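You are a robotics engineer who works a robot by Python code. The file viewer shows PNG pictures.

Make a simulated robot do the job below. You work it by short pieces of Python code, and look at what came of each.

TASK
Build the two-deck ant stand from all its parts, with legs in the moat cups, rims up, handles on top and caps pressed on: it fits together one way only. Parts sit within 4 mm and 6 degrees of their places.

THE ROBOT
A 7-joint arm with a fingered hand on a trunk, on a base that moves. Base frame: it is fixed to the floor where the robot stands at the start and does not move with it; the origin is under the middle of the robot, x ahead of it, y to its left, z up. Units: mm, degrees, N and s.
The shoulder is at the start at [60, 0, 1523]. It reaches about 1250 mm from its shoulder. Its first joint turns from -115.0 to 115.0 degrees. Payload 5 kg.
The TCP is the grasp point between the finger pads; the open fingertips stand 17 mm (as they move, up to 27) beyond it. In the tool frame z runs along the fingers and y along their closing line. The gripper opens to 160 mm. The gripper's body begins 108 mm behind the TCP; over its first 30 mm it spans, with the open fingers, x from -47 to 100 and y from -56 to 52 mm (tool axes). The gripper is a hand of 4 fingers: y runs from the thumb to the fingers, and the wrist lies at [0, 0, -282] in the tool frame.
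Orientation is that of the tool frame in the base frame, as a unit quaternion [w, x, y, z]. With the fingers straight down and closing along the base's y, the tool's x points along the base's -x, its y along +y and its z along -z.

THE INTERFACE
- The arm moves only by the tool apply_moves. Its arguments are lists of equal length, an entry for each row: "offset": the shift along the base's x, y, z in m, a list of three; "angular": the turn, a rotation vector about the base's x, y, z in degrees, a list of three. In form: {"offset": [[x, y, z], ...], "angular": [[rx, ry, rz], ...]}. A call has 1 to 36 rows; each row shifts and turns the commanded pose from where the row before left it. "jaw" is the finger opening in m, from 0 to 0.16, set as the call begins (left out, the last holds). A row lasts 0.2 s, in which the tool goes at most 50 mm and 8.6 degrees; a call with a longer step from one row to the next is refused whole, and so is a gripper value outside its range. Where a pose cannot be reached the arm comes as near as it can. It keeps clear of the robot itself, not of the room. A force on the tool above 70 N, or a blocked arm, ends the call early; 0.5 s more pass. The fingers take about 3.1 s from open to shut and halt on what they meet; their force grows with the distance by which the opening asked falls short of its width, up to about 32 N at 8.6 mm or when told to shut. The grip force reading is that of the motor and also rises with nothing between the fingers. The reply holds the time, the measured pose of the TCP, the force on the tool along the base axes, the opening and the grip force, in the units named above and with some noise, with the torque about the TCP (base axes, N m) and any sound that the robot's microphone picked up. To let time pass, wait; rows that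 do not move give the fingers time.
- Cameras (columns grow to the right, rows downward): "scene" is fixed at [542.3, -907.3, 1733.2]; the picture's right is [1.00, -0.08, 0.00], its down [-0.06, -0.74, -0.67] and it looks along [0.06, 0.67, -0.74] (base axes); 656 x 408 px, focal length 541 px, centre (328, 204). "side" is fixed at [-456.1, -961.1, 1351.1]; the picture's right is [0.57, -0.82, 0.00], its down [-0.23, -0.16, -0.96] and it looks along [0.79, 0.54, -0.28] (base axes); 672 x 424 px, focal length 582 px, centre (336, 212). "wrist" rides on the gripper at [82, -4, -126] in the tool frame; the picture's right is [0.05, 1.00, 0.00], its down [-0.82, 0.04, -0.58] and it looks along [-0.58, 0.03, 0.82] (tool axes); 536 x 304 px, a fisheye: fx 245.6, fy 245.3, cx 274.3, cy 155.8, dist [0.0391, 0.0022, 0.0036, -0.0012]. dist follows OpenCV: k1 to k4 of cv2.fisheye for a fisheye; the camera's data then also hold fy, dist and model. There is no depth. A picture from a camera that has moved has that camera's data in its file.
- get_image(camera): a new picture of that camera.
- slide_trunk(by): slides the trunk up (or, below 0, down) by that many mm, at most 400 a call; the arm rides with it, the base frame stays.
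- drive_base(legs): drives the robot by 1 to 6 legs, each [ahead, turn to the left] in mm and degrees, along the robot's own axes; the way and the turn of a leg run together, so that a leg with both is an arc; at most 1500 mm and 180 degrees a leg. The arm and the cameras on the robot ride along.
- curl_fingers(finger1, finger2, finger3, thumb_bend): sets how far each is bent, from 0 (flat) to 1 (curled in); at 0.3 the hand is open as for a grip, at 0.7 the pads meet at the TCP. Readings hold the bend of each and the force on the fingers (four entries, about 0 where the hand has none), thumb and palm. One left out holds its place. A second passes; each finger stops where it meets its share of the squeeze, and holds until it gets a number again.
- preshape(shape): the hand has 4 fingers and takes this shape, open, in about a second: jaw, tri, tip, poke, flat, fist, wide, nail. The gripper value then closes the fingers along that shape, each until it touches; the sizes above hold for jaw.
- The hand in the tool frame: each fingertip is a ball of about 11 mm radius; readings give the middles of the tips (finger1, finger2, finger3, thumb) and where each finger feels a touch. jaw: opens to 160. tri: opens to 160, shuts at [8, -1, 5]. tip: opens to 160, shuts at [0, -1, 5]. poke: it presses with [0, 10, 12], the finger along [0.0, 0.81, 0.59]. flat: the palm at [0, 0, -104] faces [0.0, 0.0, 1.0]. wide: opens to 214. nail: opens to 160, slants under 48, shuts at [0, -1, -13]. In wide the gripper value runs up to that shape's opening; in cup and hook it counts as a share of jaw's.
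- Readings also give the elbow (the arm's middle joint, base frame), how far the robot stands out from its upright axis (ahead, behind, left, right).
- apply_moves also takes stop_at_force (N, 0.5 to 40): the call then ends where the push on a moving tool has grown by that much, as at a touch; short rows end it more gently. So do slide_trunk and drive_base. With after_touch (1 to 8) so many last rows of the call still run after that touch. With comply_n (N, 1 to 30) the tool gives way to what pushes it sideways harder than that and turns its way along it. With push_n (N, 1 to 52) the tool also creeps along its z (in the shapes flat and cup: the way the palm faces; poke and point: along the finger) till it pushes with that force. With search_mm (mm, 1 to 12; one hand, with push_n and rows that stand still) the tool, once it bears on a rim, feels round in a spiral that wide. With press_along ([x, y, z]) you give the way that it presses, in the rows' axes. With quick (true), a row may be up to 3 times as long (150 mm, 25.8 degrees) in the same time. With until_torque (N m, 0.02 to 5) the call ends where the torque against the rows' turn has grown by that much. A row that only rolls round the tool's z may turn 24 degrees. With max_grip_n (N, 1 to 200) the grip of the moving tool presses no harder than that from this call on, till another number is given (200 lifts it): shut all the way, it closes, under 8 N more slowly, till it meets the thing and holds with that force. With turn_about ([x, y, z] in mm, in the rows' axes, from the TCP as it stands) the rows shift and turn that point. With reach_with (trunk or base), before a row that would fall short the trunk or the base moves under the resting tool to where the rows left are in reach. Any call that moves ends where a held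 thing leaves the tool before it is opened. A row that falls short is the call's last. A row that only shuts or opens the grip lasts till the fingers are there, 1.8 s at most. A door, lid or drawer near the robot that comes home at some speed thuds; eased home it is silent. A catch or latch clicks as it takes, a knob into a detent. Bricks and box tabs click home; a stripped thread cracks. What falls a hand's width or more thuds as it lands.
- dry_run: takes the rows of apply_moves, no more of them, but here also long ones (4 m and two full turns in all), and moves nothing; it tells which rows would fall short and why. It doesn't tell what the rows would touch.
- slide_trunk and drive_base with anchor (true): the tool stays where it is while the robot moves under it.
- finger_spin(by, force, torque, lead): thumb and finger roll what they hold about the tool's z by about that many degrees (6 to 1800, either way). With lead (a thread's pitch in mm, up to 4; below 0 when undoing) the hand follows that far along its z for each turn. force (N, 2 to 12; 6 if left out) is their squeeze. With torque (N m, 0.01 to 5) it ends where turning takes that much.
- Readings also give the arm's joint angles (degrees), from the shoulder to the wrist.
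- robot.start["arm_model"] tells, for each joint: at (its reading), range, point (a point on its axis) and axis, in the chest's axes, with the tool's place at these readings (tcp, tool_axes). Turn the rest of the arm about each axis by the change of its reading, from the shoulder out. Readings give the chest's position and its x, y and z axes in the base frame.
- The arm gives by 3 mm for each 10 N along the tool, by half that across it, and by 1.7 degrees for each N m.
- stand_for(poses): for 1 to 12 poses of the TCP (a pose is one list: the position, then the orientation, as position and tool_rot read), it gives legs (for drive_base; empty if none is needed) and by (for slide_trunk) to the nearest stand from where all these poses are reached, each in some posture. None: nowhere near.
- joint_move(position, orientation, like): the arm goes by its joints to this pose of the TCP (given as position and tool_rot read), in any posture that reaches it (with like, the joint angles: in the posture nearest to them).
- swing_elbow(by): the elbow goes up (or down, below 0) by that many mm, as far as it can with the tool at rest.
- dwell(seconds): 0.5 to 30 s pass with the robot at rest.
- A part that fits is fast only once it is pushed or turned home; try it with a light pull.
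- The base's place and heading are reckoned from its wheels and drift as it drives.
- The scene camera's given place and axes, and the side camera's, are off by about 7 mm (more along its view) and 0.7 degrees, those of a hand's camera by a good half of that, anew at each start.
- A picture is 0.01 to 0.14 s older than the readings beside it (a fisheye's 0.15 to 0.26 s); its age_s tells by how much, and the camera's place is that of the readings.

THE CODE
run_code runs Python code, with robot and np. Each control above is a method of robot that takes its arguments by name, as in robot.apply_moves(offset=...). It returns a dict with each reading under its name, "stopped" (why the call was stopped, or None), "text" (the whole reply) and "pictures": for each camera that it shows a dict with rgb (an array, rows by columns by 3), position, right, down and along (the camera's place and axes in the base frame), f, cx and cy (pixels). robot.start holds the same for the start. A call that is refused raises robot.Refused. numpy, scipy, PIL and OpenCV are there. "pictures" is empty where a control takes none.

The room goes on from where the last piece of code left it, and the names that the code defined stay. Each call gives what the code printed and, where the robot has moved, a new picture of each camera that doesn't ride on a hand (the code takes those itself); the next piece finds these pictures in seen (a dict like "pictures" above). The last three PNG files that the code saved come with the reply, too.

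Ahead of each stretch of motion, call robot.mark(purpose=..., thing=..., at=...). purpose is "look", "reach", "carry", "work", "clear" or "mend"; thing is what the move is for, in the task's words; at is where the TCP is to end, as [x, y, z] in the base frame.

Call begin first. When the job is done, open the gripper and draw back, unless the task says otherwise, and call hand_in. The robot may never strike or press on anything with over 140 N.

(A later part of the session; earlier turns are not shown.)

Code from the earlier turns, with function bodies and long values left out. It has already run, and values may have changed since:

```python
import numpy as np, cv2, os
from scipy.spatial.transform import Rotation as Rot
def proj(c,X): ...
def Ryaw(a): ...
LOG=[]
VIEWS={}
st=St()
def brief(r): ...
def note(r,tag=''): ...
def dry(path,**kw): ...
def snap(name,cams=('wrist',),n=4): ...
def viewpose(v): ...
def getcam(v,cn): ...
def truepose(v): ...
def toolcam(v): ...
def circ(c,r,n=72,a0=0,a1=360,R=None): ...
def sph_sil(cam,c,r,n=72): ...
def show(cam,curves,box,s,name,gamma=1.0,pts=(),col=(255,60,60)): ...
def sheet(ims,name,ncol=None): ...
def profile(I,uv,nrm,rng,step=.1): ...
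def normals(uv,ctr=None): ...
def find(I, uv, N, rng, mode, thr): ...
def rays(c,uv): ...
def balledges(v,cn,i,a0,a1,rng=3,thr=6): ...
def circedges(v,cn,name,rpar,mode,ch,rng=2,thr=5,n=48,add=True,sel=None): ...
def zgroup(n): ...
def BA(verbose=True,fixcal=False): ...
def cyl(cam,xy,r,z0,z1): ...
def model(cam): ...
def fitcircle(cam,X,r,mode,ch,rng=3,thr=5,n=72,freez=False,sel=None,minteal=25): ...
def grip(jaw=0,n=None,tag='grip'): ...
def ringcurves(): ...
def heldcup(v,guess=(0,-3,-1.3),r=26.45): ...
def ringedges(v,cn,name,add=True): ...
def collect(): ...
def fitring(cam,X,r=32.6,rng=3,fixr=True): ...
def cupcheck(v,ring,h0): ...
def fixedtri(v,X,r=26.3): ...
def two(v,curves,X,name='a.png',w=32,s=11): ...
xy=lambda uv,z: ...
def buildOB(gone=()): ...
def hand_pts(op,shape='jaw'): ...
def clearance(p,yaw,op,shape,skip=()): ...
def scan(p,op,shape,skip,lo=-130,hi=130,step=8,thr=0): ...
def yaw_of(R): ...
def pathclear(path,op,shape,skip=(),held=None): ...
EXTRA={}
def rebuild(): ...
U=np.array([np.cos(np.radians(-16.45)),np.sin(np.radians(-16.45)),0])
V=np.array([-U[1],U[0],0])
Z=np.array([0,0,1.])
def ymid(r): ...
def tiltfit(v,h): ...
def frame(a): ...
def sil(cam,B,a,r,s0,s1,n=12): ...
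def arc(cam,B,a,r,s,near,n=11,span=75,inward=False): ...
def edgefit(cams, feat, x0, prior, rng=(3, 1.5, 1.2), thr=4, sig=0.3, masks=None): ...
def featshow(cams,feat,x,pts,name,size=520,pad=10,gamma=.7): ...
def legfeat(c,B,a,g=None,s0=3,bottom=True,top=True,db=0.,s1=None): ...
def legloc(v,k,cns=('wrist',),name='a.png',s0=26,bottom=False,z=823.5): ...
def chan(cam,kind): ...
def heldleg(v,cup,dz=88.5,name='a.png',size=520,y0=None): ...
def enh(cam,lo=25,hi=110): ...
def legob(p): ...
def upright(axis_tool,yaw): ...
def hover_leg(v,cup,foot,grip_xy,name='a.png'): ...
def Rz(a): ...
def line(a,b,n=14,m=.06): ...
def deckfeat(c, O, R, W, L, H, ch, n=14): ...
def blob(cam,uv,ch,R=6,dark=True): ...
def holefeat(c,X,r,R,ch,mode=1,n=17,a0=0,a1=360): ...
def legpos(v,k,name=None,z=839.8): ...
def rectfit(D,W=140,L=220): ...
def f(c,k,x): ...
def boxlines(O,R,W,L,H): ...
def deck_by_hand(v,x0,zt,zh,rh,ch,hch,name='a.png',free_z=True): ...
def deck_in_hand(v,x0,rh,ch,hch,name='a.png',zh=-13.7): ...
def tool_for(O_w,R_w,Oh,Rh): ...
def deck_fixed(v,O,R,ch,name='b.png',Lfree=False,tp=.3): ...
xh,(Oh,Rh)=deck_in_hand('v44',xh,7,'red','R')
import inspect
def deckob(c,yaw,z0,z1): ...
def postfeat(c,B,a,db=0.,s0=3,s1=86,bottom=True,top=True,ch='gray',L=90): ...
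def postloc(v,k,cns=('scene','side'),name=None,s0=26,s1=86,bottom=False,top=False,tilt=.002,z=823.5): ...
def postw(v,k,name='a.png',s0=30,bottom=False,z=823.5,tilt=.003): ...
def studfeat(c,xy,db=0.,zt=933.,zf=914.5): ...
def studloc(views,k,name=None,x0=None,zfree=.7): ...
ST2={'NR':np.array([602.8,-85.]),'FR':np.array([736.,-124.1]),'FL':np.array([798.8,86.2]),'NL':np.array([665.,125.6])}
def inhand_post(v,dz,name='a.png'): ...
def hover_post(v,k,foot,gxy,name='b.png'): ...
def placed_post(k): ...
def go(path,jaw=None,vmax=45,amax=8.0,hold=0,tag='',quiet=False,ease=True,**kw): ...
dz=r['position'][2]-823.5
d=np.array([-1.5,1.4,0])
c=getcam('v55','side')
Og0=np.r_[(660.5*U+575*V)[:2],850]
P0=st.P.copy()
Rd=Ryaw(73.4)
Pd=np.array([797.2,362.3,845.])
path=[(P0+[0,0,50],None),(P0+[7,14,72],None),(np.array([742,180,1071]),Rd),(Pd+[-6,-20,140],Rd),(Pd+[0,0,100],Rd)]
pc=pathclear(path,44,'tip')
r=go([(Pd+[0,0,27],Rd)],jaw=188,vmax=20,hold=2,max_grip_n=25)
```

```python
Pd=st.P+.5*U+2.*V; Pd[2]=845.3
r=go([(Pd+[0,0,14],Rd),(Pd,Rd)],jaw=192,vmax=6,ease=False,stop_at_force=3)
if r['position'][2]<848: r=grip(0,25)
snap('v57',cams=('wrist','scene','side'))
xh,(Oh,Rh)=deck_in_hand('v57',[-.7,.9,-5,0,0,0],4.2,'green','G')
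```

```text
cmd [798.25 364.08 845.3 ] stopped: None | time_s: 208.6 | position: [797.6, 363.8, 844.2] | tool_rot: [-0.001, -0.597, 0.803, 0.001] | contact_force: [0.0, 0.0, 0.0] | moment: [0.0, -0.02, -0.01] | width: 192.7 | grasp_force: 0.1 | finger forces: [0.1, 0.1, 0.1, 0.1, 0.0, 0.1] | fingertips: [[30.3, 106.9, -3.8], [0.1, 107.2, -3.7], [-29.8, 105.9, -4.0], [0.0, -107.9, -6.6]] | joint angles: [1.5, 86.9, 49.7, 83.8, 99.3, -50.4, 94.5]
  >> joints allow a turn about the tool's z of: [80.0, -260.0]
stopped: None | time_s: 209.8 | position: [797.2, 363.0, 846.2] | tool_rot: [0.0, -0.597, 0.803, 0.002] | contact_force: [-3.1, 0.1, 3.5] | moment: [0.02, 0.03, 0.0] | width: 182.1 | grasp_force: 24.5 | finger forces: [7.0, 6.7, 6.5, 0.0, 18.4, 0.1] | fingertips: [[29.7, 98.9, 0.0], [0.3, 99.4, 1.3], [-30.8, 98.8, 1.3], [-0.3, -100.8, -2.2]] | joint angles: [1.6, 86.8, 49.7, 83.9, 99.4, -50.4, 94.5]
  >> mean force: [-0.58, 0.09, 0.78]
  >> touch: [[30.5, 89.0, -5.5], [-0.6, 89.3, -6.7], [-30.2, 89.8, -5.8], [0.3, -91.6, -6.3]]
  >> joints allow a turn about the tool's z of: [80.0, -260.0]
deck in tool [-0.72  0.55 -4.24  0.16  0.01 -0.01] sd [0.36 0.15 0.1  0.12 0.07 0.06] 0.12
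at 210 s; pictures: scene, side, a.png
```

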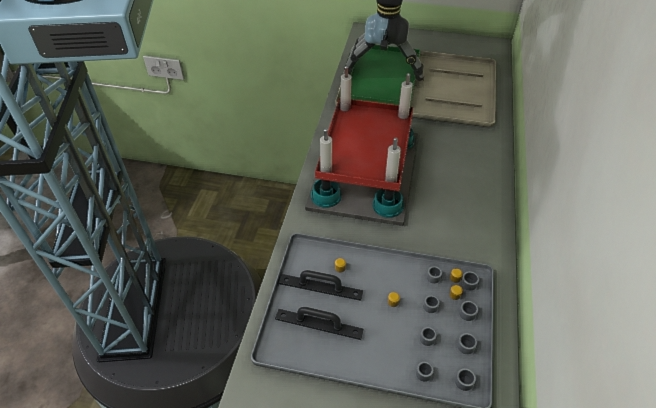

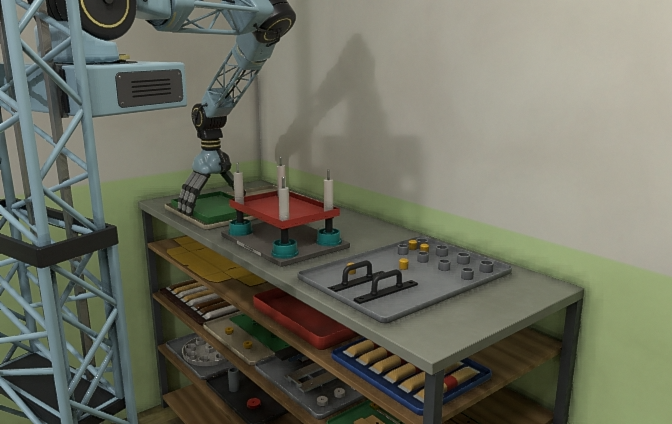

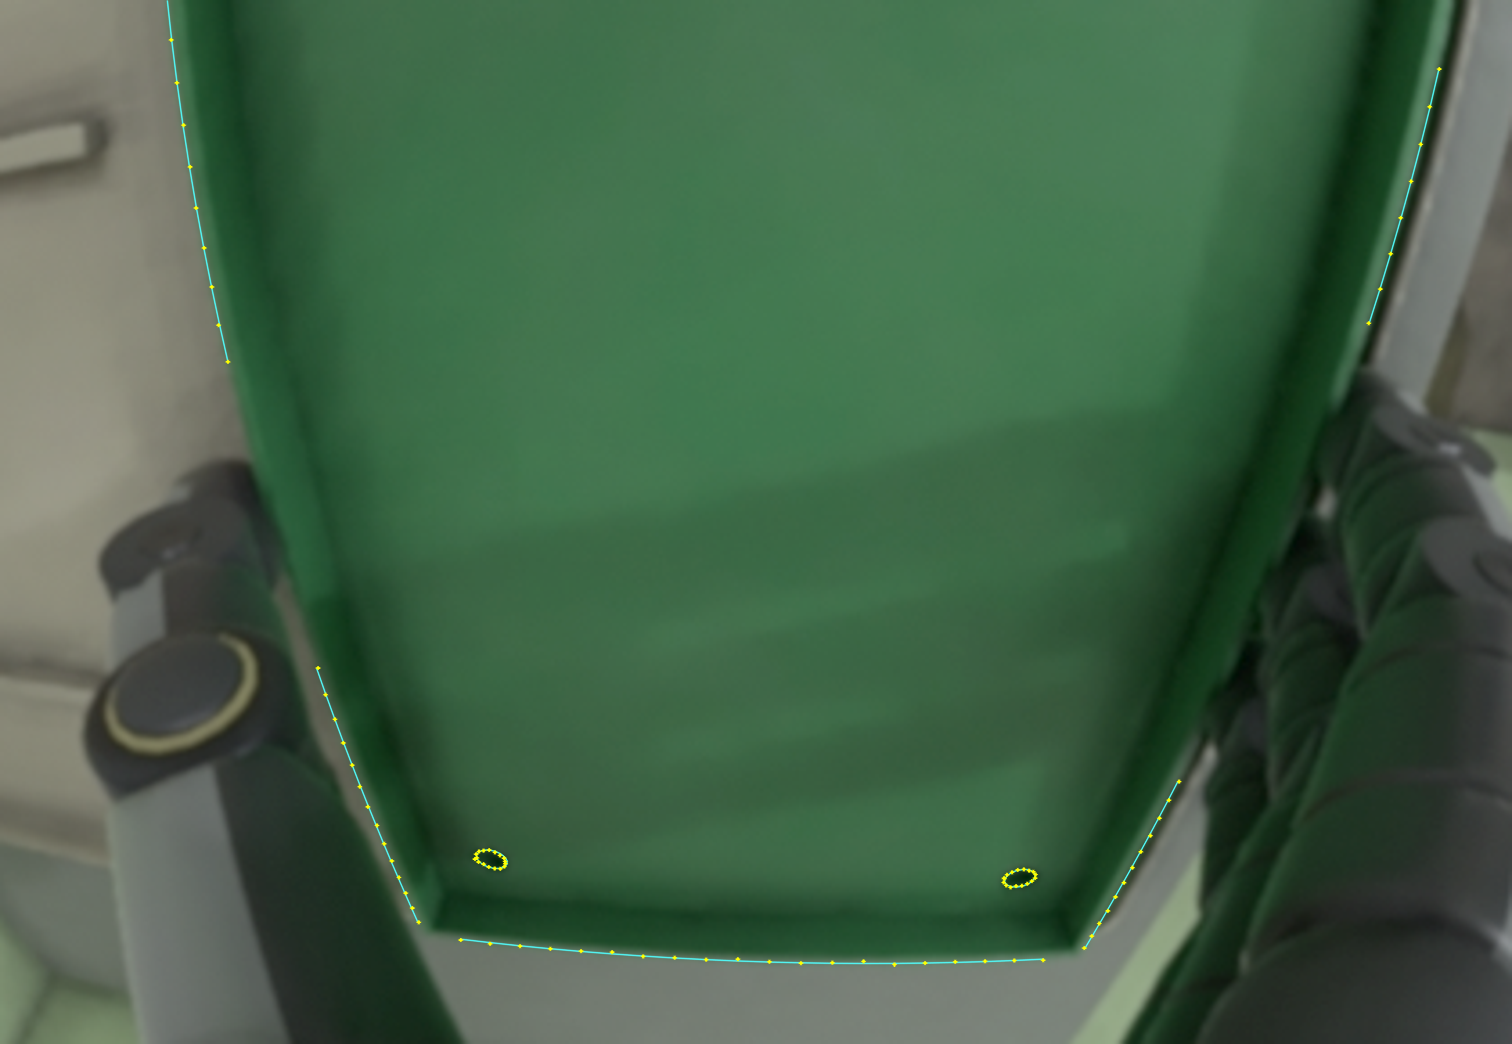

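```python
def placedfeat(c,key,k,x):
    B=np.array([x[0],x[1],915.+x[2]]); a=frame([x[5],x[6],1]); B=B+[0,0,90]-90*a; db=x[3 if key[1]=='scene' else 4]
    s0={'scene':40,'side':22}[key[1]]; s1=88
    if key[1]=='side' and k=='FL': s0=66
    F=[(X,O,'B',-1) for X,O in sil(c,B,a,12+db,s0,s1,14)]
    for X,O in arc(c,B,a,12+db,90,False,15,85): F+=[(X[:4],O[:4],'B',-1),(X[-4:],O[-4:],'B',-1)]
    return F
def pinfeat(c,xy,zt=1031.,r=3.,z0=1009):
    B=np.array([xy[0],xy[1],1005.])
    return [(X,O,'gray',0) for X,O in sil(c,B,Z,r,z0-1005,zt-1005-3,8)]
PIN={}; ims=[]
for k in('NR','FR','FL','NL'):
    cams={(v,cn):getcam(v,cn) for v in('v56','v57') for cn in('scene','side')}
    f=lambda c,key,x:placedfeat(c,key,k,x)
    x,sd,pts,e=edgefit(cams,f,[*ST2[k],0,.3,0,0,0],[2,2,1,.4,.4,.003,.003],rng=(2.5,1.5,1.2),thr=3); print(k,x[:5],np.degrees(x[5:]),'sd',sd[:3],round(e,2),'stud',ST2[k]); PIN[k]=x[:2]
    for key in(('v57','scene'),('v57','side')):
        c=cams[key]; m=proj(c,[*x[:2],985])[0]; ims.append(show(c,[q[0] for q in f(c,key,x)+pinfeat(c,x[:2])],(m[0]-12,m[1]-26,m[0]+12,m[1]+26),9,None,.8,pts[key]))
sheet(ims,'a.png',8); rectfit(PIN)
```

```text
NR [603.13 -85.39  -0.24   0.33   0.17] [ 0.06 -0.51] sd [0.16 0.49 0.43] 0.06 stud [602.8 -85. ]
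FR [ 736.22 -124.08   -1.81    0.4    -0.58] [-0.03 -0.05] sd [0.21 0.32 0.46] 0.13 stud [ 736.  -124.1]
FL [798.74  84.03   0.75   0.16  -2.46] [-0.05  0.02] sd [0.26 0.4  0.6 ] 0.09 stud [798.8  86.2]
NL [665.74 125.67  -0.14  -0.14   0.14] [-0.09 -0.01] sd [0.21 0.39 0.44] 0.07 stud [665.  125.6]
rect [700.96   0.06 -16.67] resid [[0.79, -0.16], [-0.24, 1.32], [-0.83, -1.32], [0.28, 0.16]]
at 210 s; pictures: a.png
```

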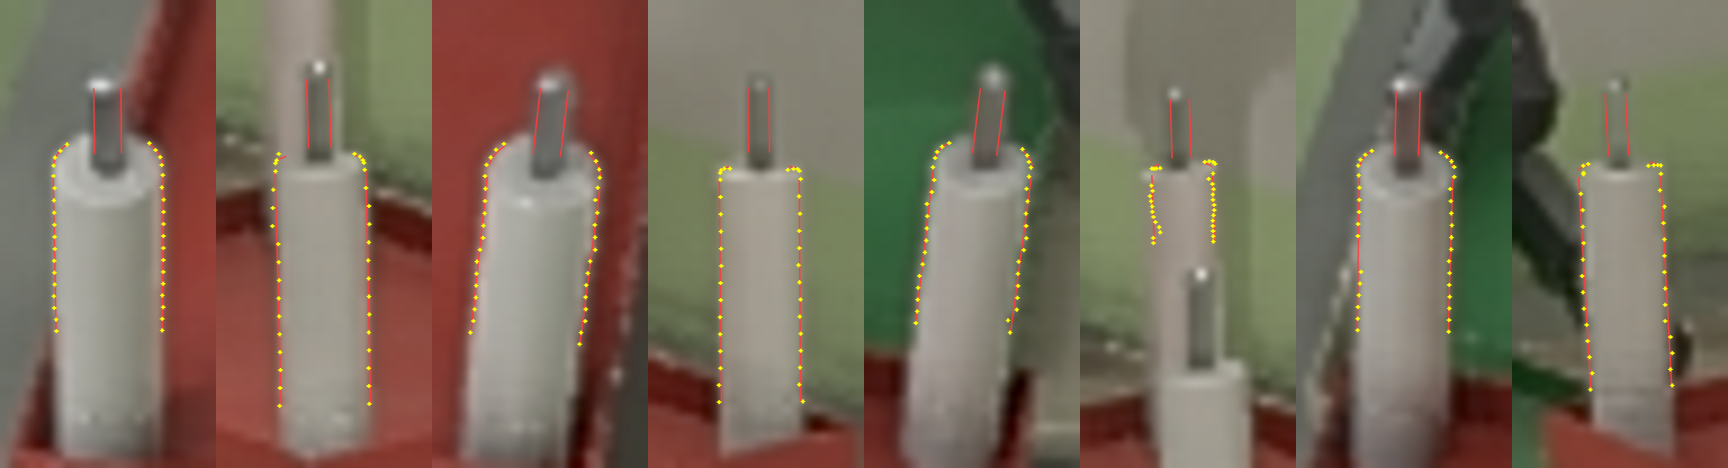

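```python
ims=[]; PIN={}
def pf2(c,key,k,x):
    B=np.array([x[0],x[1],1005.+x[2]])
    if key[1]=='scene':
        F=[(X,O,'B',-1) for X,O in sil(c,B-[0,0,90],Z,12+x[3],45,88,14)]
        for X,O in arc(c,B,Z,12+x[3],0,False,15,85): F+=[(X[:4],O[:4],'B',-1),(X[-4:],O[-4:],'B',-1)]
        return F
    return [(X,O,'gray',1) for X,O in sil(c,B,Z,3.4+x[4],4,19,10)]
for k in('NR','FR','FL','NL'):
    cams={(v,cn):getcam(v,cn) for v in('v56','v57') for cn in('scene','side')}
    f=lambda c,key,x:pf2(c,key,k,x)
    x,sd,pts,e=edgefit(cams,f,[*ST2[k],0,.3,0],[2,2,.7,.4,.6],rng=(2.,1.5,1.2),thr=2); print(k,x,'sd',sd[:3],round(e,2),'stud',ST2[k]); PIN[k]=x[:2]
    for key in(('v57','scene'),('v57','side')):
        c=cams[key]; m=proj(c,[*x[:2],1010])[0]; ims.append(show(c,[q[0] for q in f(c,key,x)],(m[0]-9,m[1]-14,m[0]+9,m[1]+16),12,None,.8,pts[key]))
sheet(ims,'a.png',8); RP=rectfit(PIN)
ims=[]
for v in('v54','v55'):
    c=getcam(v,'wrist'); cv=[]
    for k in PIN: cv+=cyl(c,PIN[k],12,915,1005)+cyl(c,PIN[k],3.4,1005,1031)
    ims.append(show(c,cv,(0,0,535,303),3,None,.8))
sheet(ims,'b.png',1)
```

```text
NR [603.1  -85.09  -0.57   0.35   0.04] sd [0.13 0.27 0.64] 0.05 stud [602.8 -85. ]
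FR [ 736.09 -124.65   -0.43    0.36    0.45] sd [0.19 0.3  0.66] 0.05 stud [ 736.  -124.1]
FL [799.53  87.21  -1.49   0.21  -0.76] sd [0.25 0.45 0.7 ] 0.07 stud [798.8  86.2]
NL [665.88 127.01  -0.81  -0.13   0.55] sd [0.19 0.6  0.76] 0.08 stud [665.  125.6]
rect [701.15   1.12 -16.58] resid [[0.43, -0.75], [-0.77, -0.37], [-0.1, 0.64], [0.44, 0.49]]
at 210 s; pictures: a.png, b.png
```

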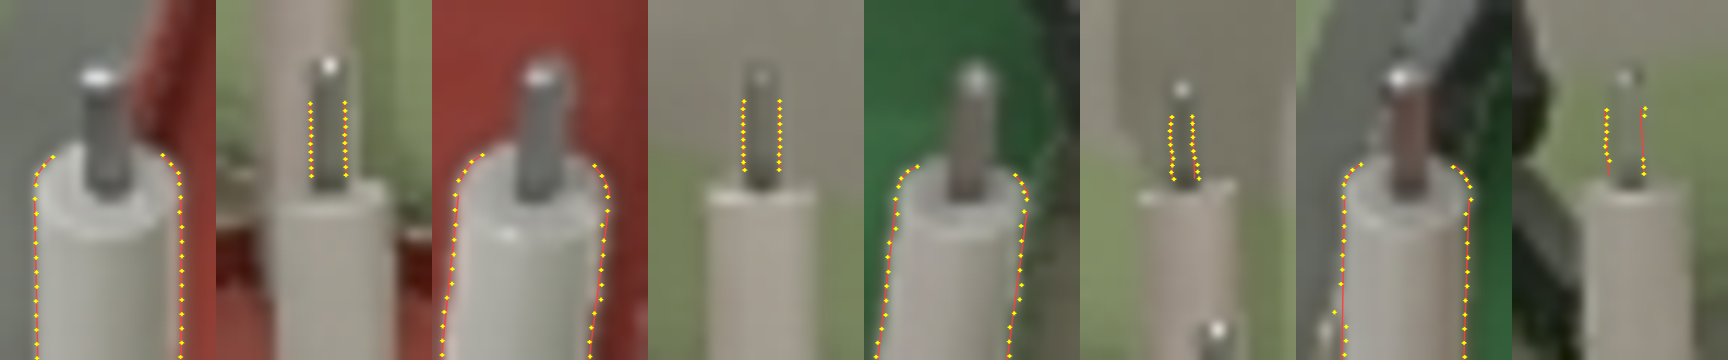

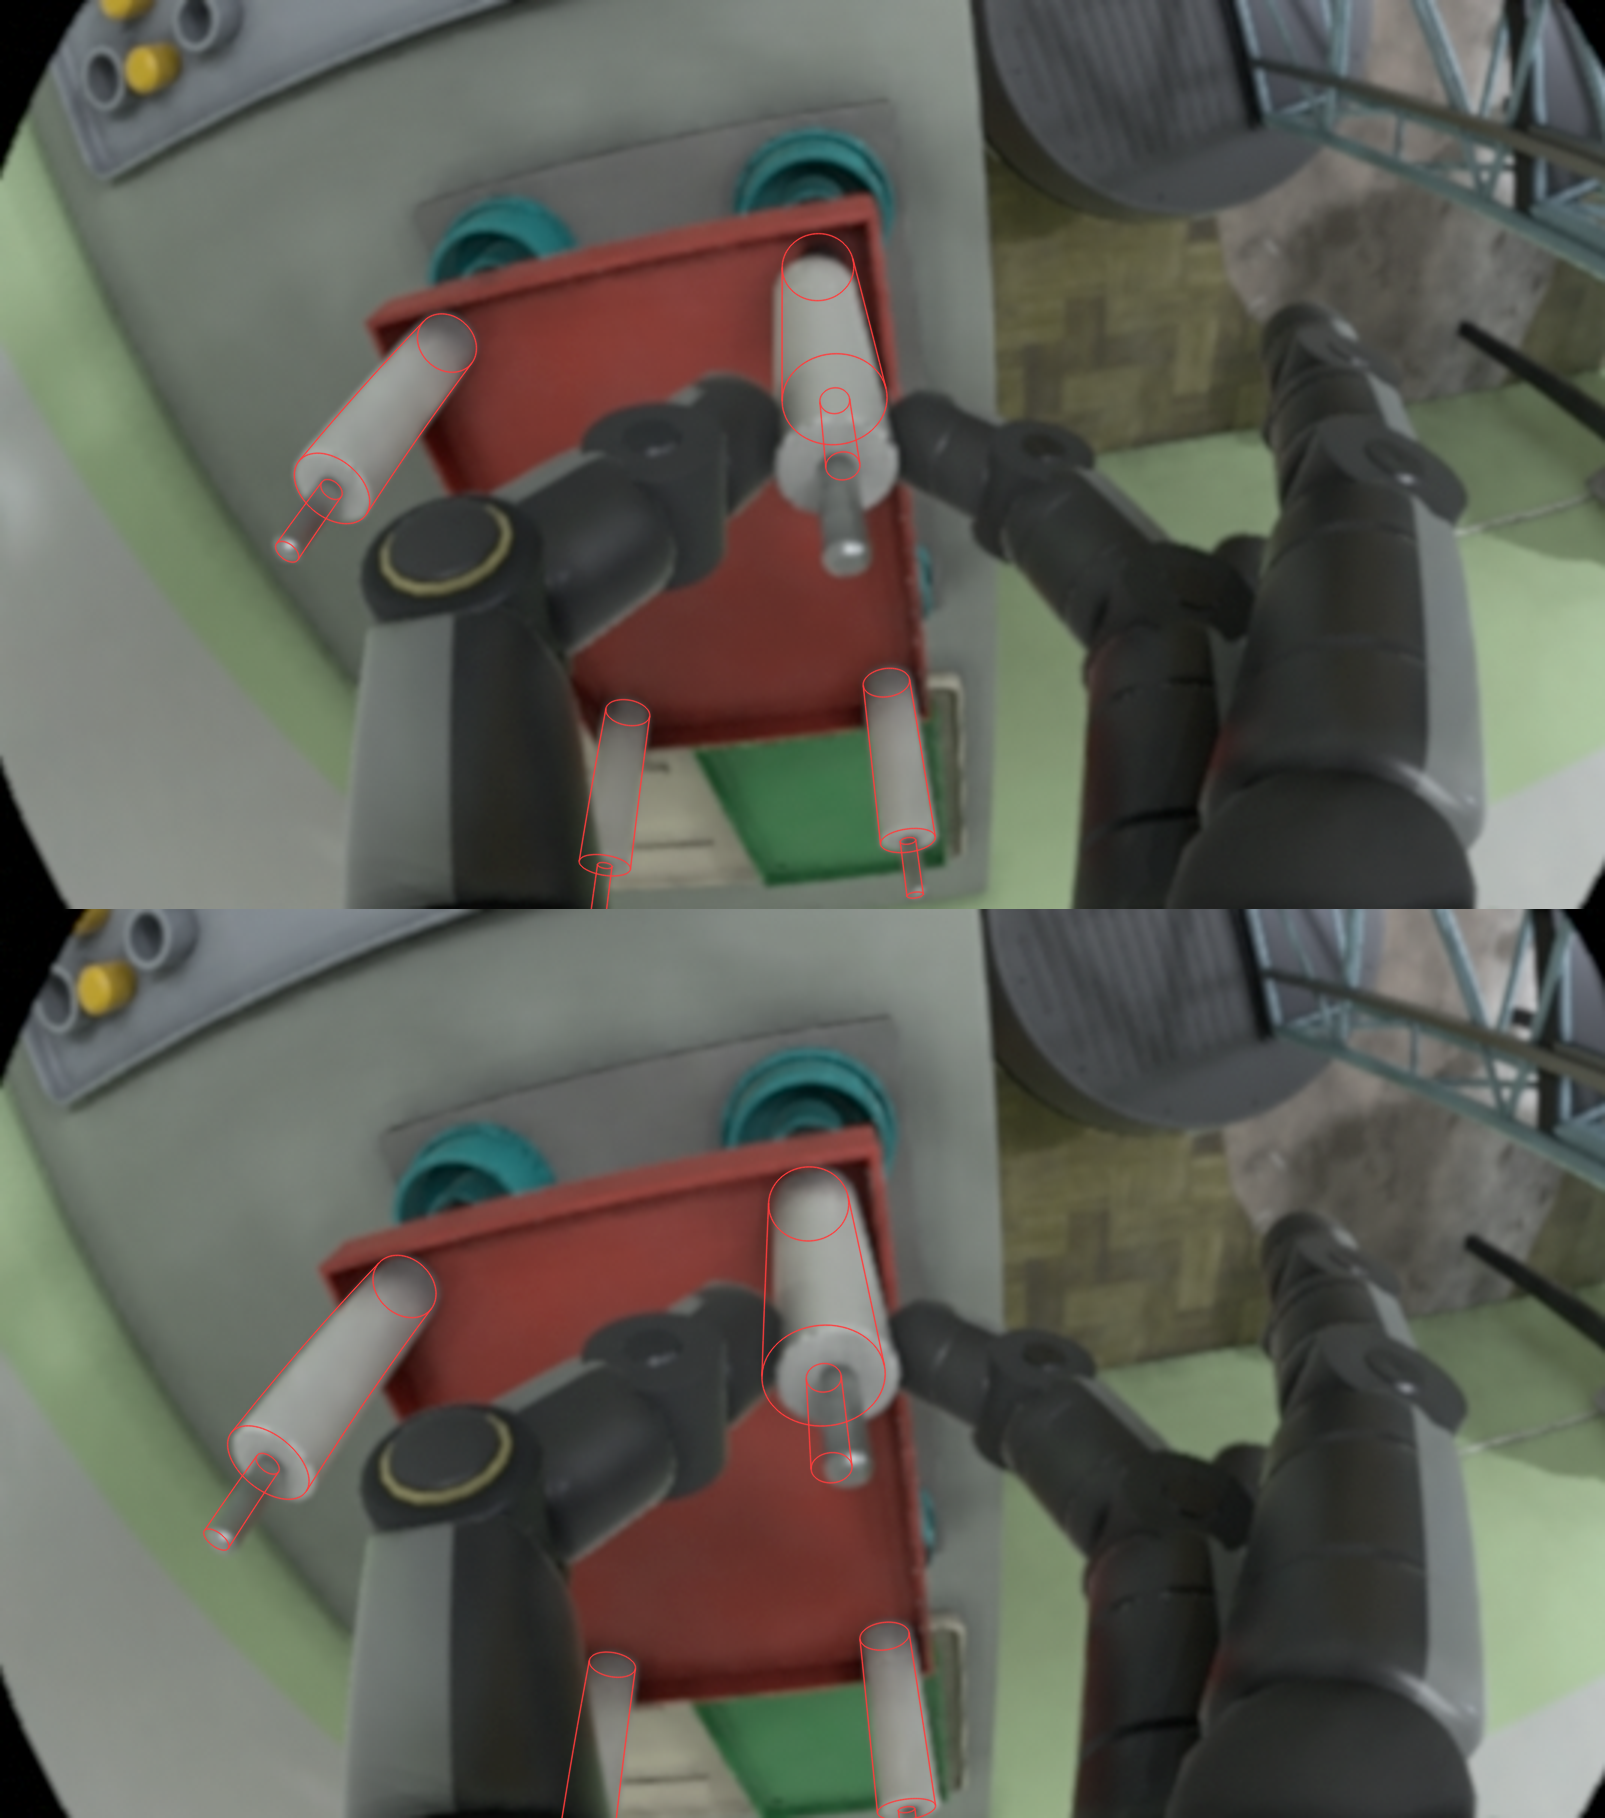

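```python
RP=np.array([701.,.9,-16.55]); Pt,Rt_=tool_for([RP[0],RP[1],1056.],Rz(RP[2]),Oh,Rh); print(Pt,yaw_of(Rt_))
robot.mark(purpose='carry',thing='upper (green) deck',at=(Pt-[0,0,33]).round(1).tolist())
P0=st.P.copy()
r=go([(P0+[0,0,32],None)],vmax=9,hold=1)
snap('v58',cams=('wrist',))
xh,(Oh,Rh)=deck_in_hand('v58',xh,4.2,'green','G')
```

```text
[ 701.31    0.06 1051.76] 73.44174536805328
cmd [798.25 364.08 877.3 ] stopped: None | time_s: 211.1 | position: [798.5, 364.1, 875.8] | tool_rot: [0.0, -0.597, 0.803, 0.001] | contact_force: [1.2, -1.2, -3.3] | moment: [0.03, 0.03, 0.01] | width: 179.7 | grasp_force: 24.8 | finger forces: [7.3, 7.0, 7.1, 0.1, 21.2, 0.0] | fingertips: [[29.8, 97.5, 1.3], [-0.2, 98.9, 1.2], [-30.8, 98.8, 1.3], [-0.3, -102.3, -2.0]] | joint angles: [2.3, 84.3, 50.8, 86.0, 100.5, -51.5, 94.7]
  >> touch: [[30.7, 89.5, -5.1], [-0.2, 88.9, -4.5], [-30.2, 88.4, -4.9], [-0.4, -91.3, -5.6]]
  >> joints allow a turn about the tool's z of: [80.0, -260.0]
deck in tool [-1.59 -0.18 -2.92  0.11  0.08  0.  ] sd [0.4  0.18 0.1  0.14 0.08 0.06] 0.18
at 211 s; pictures: scene, side, a.png
```

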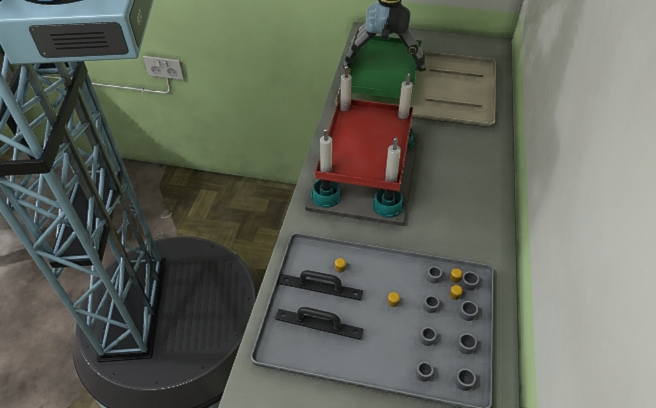

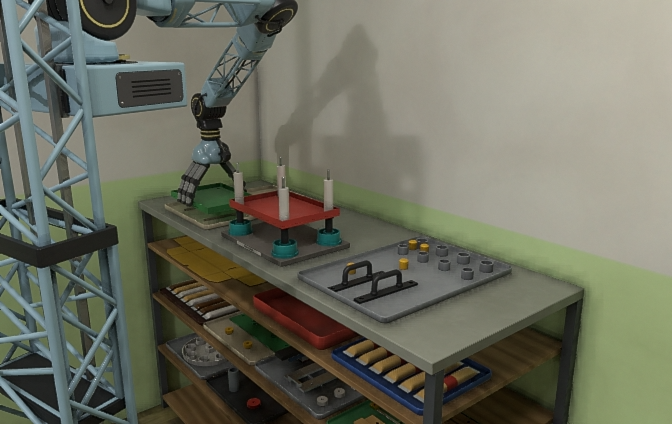

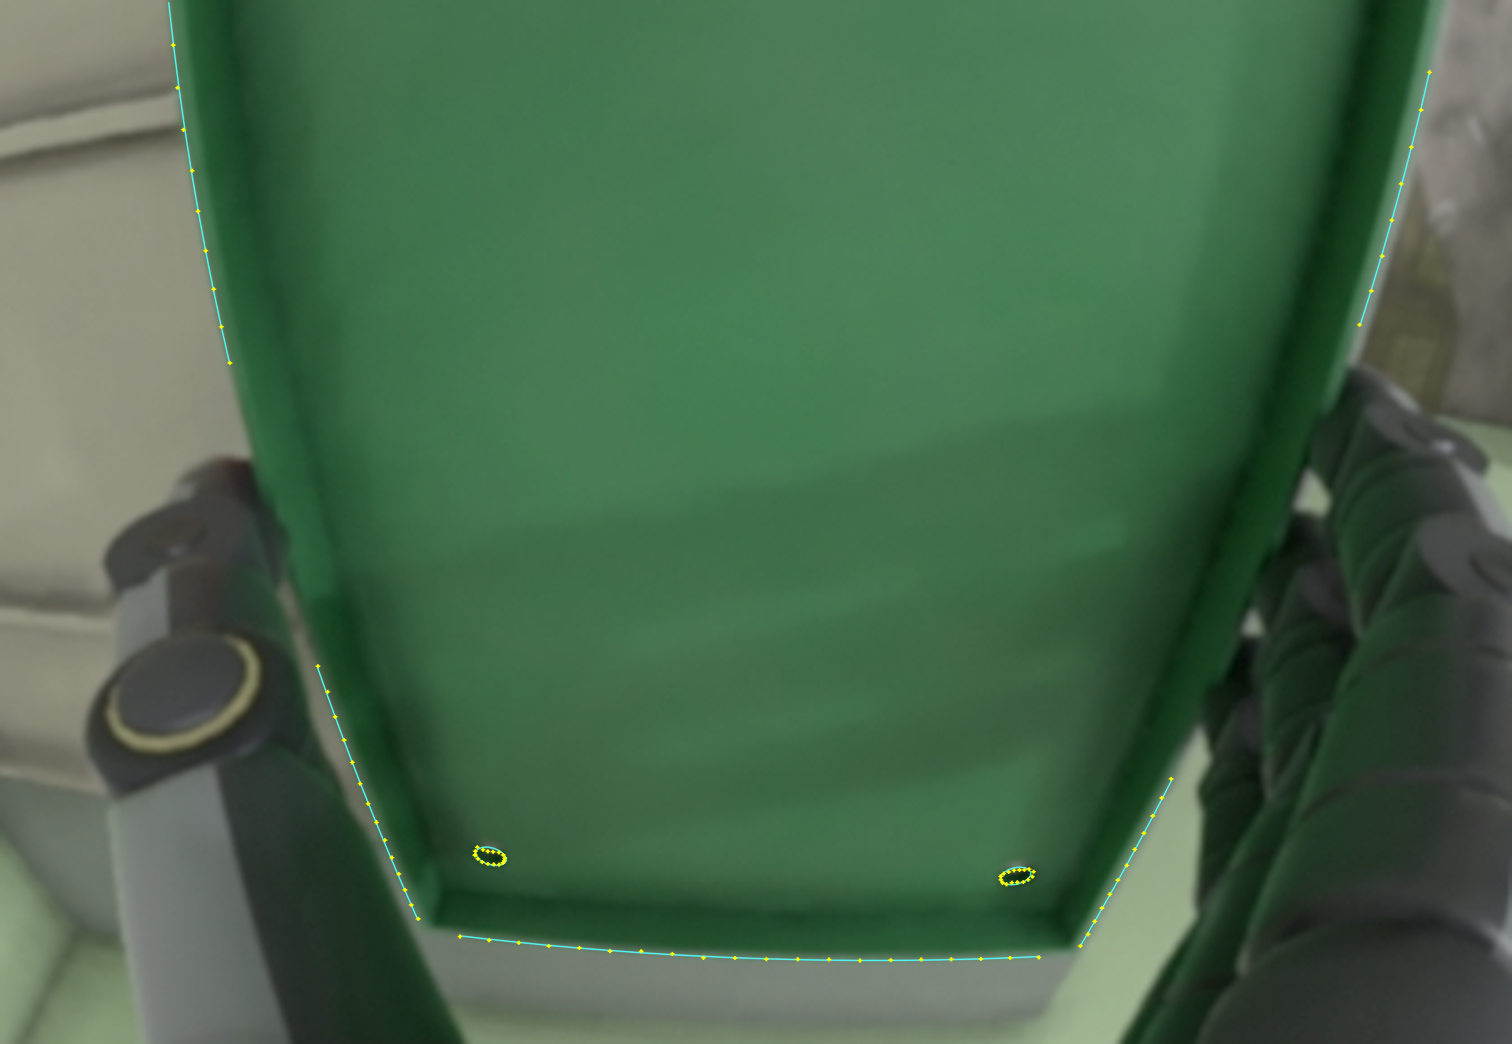

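```python
Oh=np.array([-1.,-.1,-2.9]); Pt,Rt_=tool_for([RP[0],RP[1],1056.],Rz(RP[2]),Oh,Rh); P0=st.P.copy(); print(Pt)
path=[(P0-8*V+[0,0,60],None),(P0-45*V+[0,0,150],None),(P0-95*V+[0,0,190],Rt_),(Pt+30*V+[0,0,13],Rt_),(Pt,Rt_)]
dry(path,vmax=32)
r=go(path,vmax=32,hold=2)
snap('v59',cams=('wrist','scene','side'))
xh,(Oh,Rh)=deck_in_hand('v59',xh,4.2,'green','G')
P,Rt=truepose('v59'); Ow=P+Rt.apply(Oh); Rw=Rt*Rh; print('by hand',Ow,Rw.as_euler('xyz',degrees=True))
Of,Rf=deck_fixed('v59',Ow,Rw,'green')
```

```text
[ 700.62   -0.02 1053.1 ]
18 rows: every row is in reach
fingertips at the last pose, as now bent (base frame): [[598.0, -2.0, 1053.0], [605.0, 27.0, 1052.0], [614.0, 56.0, 1053.0], [798.0, -30.0, 1055.0]]
cmd [ 700.62   -0.02 1053.1 ] stopped: None | time_s: 215.4 | position: [701.1, -1.9, 1053.2] | tool_rot: [0.0, -0.597, 0.803, 0.002] | contact_force: [-0.1, 0.4, -3.4] | moment: [0.0, 0.04, 0.02] | width: 179.9 | grasp_force: 24.7 | finger forces: [7.4, 6.7, 8.5, 0.0, 22.4, 0.0] | fingertips: [[30.4, 99.1, 1.6], [0.1, 99.0, 1.3], [-30.8, 98.8, 1.3], [-0.5, -100.2, -1.6]] | joint angles: [46.2, 59.6, 56.6, 124.3, 101.9, -47.3, 80.8]
  >> mean force: [0.18, -0.11, -2.94]
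  >> touch: [[29.9, 88.6, -4.7], [0.5, 89.5, -5.5], [-30.1, 88.4, -5.5], [-0.2, -91.1, -4.8]]
  >> joints allow a turn about the tool's z of: [140.0, -250.0]
deck in tool [-1.36  0.22 -2.7   0.04 -0.31 -0.08] sd [0.43 0.22 0.11 0.18 0.08 0.06] 0.18
by hand [ 700.72   -0.09 1056.15] [  0.41   0.13 -16.65]
deck by fixed [ 701.55   -2.93 1056.48] angles [  0.45   0.16 -16.98] bias,dL,dH [-0.31 -0.77 -0.    0.  ] sd [0.32 0.4  0.23 0.12 0.16 0.17 0.26 0.25 0.02 0.02] 0.13
at 215 s; pictures: scene, side, a.png, b.png
```

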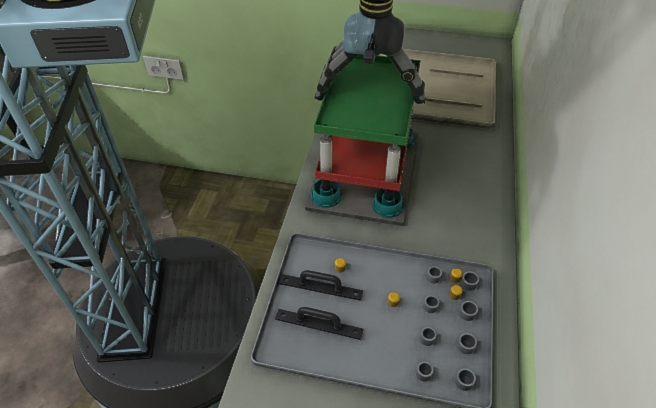

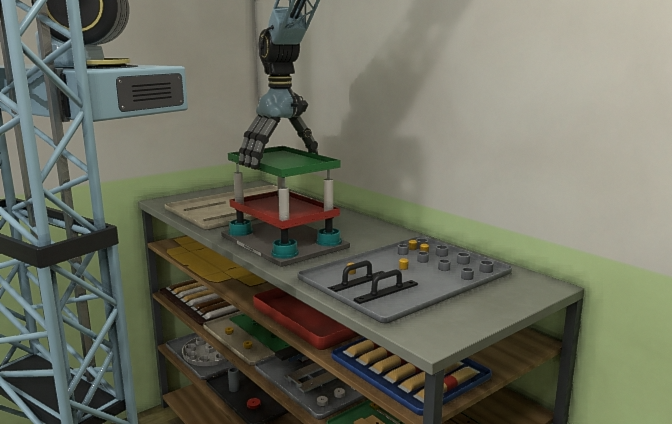

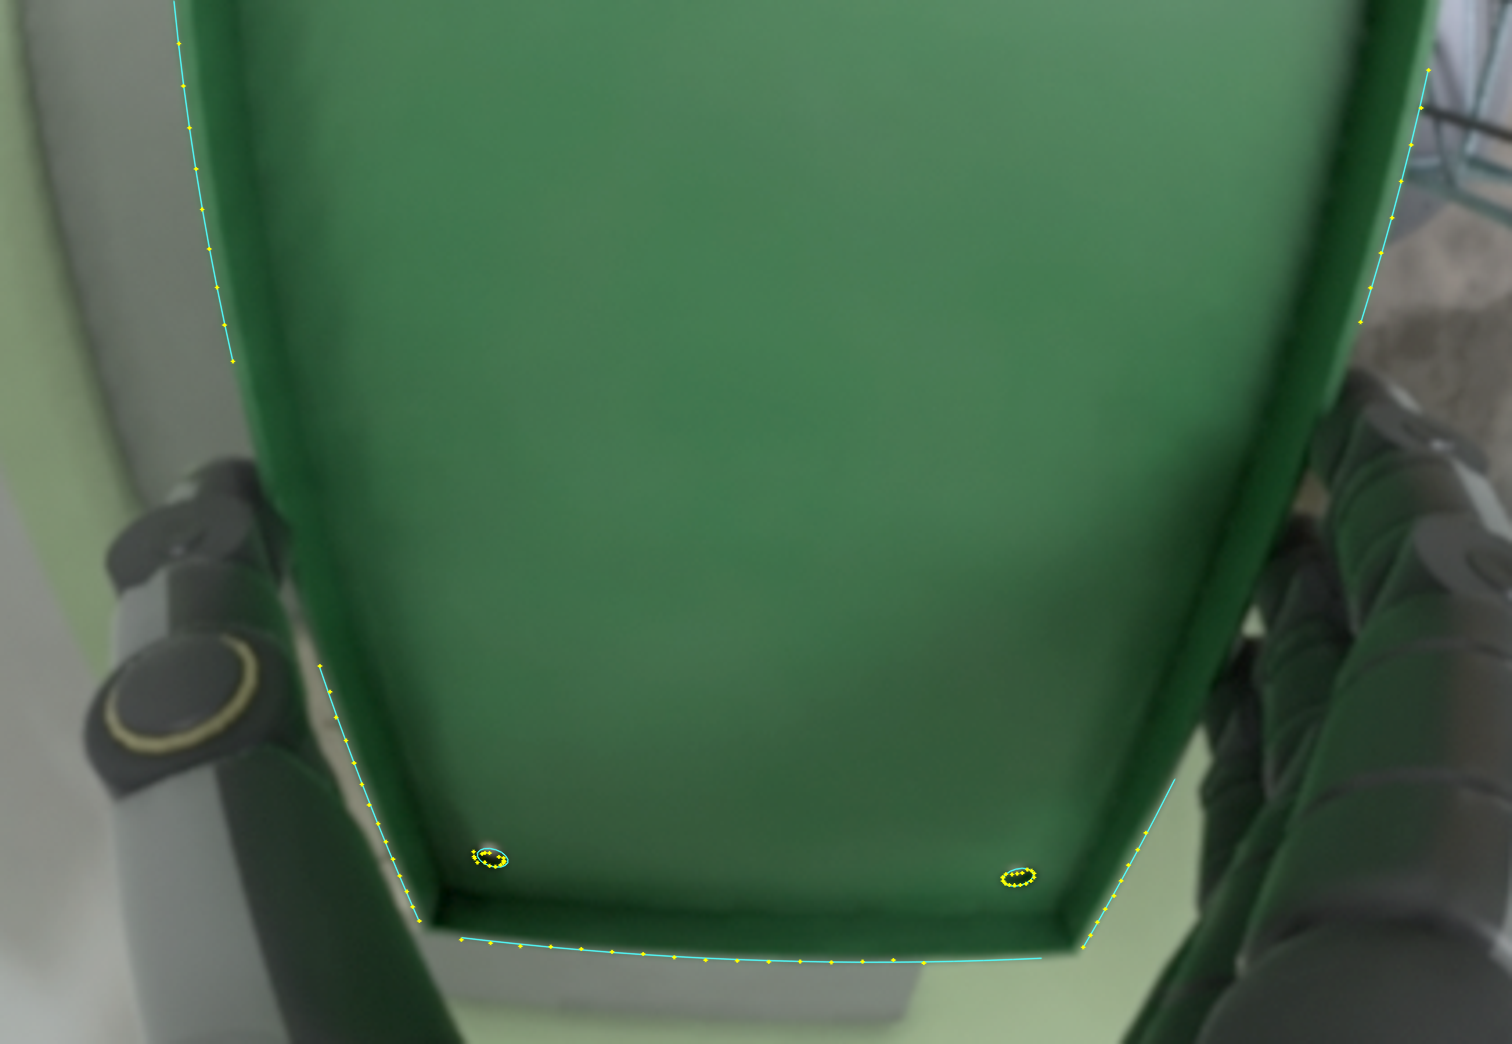

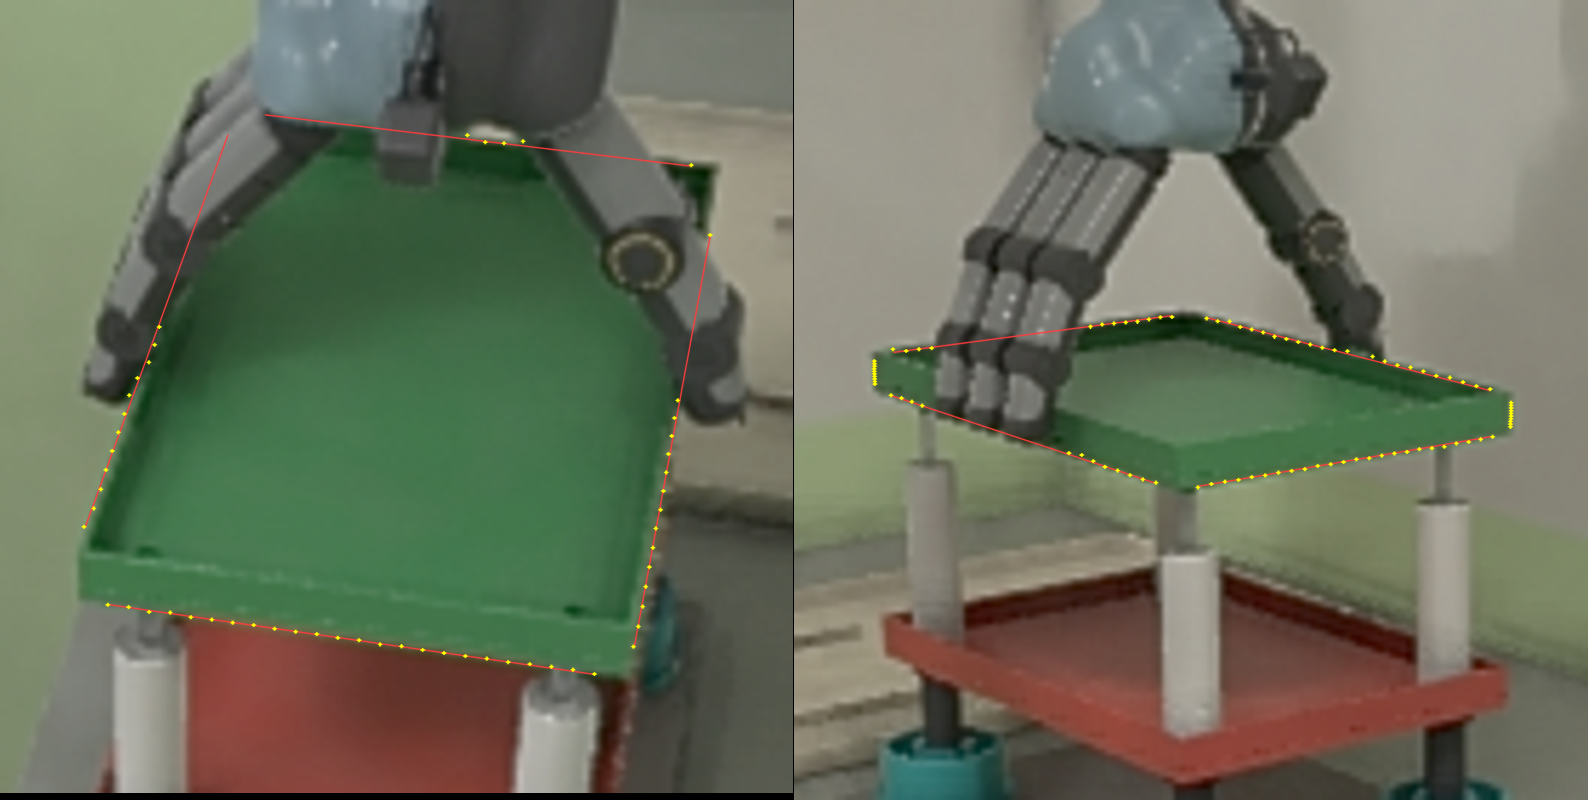

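```python
def deck_fixed2(v,O,R,chs,name=None,tp=.3,cns=('scene','side')):
    cams={(v,cn):getcam(v,cn) for cn in cns}
    def pose_(x): return np.array(x[:3]),Rot.from_rotvec(np.radians(x[3:6]))*R
    def f(c,k,x):
        ch,md=chs[k[1]]
        O_,R_=pose_(x); b=x[6 if k[1]=='scene' else 7]; W,L,H=180+1.4*b,260+1.4*b,18+1.4*b; B=O_+R_.apply([0,0,-18-b*.7])
        F=[(X,O2,ch,md) for X,O2,_,_ in deckfeat(c,B,R_,W,L,H,ch,n=30)]
        if k[1]=='side':
            for sx,sy in[(-1,1),(1,-1)]:
                p=np.array([sx*W/2,sy*L/2,0]); F.append((B+R_.apply(line(p+[0,0,3],p+[0,0,H-3],14,0)),np.tile(R_.apply([sx,sy,0]),(14,1)),ch,md))
        return F
    x,sd,pts,e=edgefit(cams,f,[*O,0,0,0,.3,.3],[4,4,3,tp,tp,1,.7,.7],rng=(2.5,2,1.5),thr=5); O_,R_=pose_(x)
    print(v,chs,O_,'angles',R_.as_euler('xyz',degrees=True),'bias',x[6:],'sd',sd[:6],round(e,2))
    if name: featshow(cams,f,x,pts,name,size=800,pad=14)
    return O_,R_
deck_fixed2('v59',Of,Rf,{'scene':('R',1),'side':('R',1)},'a.png')
deck_fixed2('v59',Of,Rf,{'scene':('green',-1),'side':('R',1)})
deck_fixed2('v59',Of,Rf,{'scene':('gray',0),'side':('gray',1)})
deck_fixed2('v59',Of,Rf,{'scene':('B',0),'side':('B',1)})
for v in('v45','v47','v59'):
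    deck_fixed2(v,[701.,.7,928.6],Rz(-16.6),{'scene':('red',-1),'side':('red',-1)},tp=.1)
    deck_fixed2(v,[701.,.7,928.6],Rz(-16.6),{'scene':('G',1),'side':('G',1)},tp=.1)
xr,(Or,Rr)=deck_in_hand('v45',[-.7,.9,-3.1,0,0,0],7,'red','R',name=None); P_,R_=truepose('v45'); print('red by hand',P_+R_.apply(Or),(R_*Rr).as_euler('xyz',degrees=True))
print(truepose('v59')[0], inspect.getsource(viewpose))
```

```text
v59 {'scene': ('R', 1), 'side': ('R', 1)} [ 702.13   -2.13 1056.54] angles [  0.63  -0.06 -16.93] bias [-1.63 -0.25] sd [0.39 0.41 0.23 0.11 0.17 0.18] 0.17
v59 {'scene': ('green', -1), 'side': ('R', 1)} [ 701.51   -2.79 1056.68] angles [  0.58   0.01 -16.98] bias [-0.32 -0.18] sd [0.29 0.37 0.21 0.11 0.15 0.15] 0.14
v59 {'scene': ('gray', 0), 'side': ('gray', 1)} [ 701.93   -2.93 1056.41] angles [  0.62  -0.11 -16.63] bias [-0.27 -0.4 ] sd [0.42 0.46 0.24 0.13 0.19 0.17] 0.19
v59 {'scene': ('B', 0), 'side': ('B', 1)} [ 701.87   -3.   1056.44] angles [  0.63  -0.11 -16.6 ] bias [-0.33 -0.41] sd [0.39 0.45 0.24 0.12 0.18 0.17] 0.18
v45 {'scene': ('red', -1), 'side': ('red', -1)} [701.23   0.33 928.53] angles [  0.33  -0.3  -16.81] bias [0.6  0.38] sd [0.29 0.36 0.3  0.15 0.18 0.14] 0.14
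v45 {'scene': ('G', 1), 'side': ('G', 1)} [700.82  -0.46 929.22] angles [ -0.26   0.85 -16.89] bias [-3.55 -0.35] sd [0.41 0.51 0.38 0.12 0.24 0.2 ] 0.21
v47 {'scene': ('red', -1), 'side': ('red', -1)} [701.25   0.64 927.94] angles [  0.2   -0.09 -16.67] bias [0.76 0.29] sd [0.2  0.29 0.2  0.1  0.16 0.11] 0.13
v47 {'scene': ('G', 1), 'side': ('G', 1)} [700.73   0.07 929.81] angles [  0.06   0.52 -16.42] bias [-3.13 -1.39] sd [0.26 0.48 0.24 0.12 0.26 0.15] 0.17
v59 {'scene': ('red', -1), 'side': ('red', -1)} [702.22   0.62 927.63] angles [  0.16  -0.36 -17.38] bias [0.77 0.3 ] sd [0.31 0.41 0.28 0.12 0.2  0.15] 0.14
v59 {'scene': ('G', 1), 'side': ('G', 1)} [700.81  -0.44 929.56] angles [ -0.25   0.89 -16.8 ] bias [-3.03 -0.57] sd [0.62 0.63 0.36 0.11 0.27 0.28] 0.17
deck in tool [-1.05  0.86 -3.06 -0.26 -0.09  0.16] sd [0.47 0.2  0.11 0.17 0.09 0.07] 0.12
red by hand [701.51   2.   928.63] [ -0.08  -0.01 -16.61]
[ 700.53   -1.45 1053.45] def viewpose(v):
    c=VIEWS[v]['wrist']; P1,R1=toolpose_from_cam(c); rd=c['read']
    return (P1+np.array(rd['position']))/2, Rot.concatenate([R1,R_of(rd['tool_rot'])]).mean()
at 215 s; pictures: a.png
```

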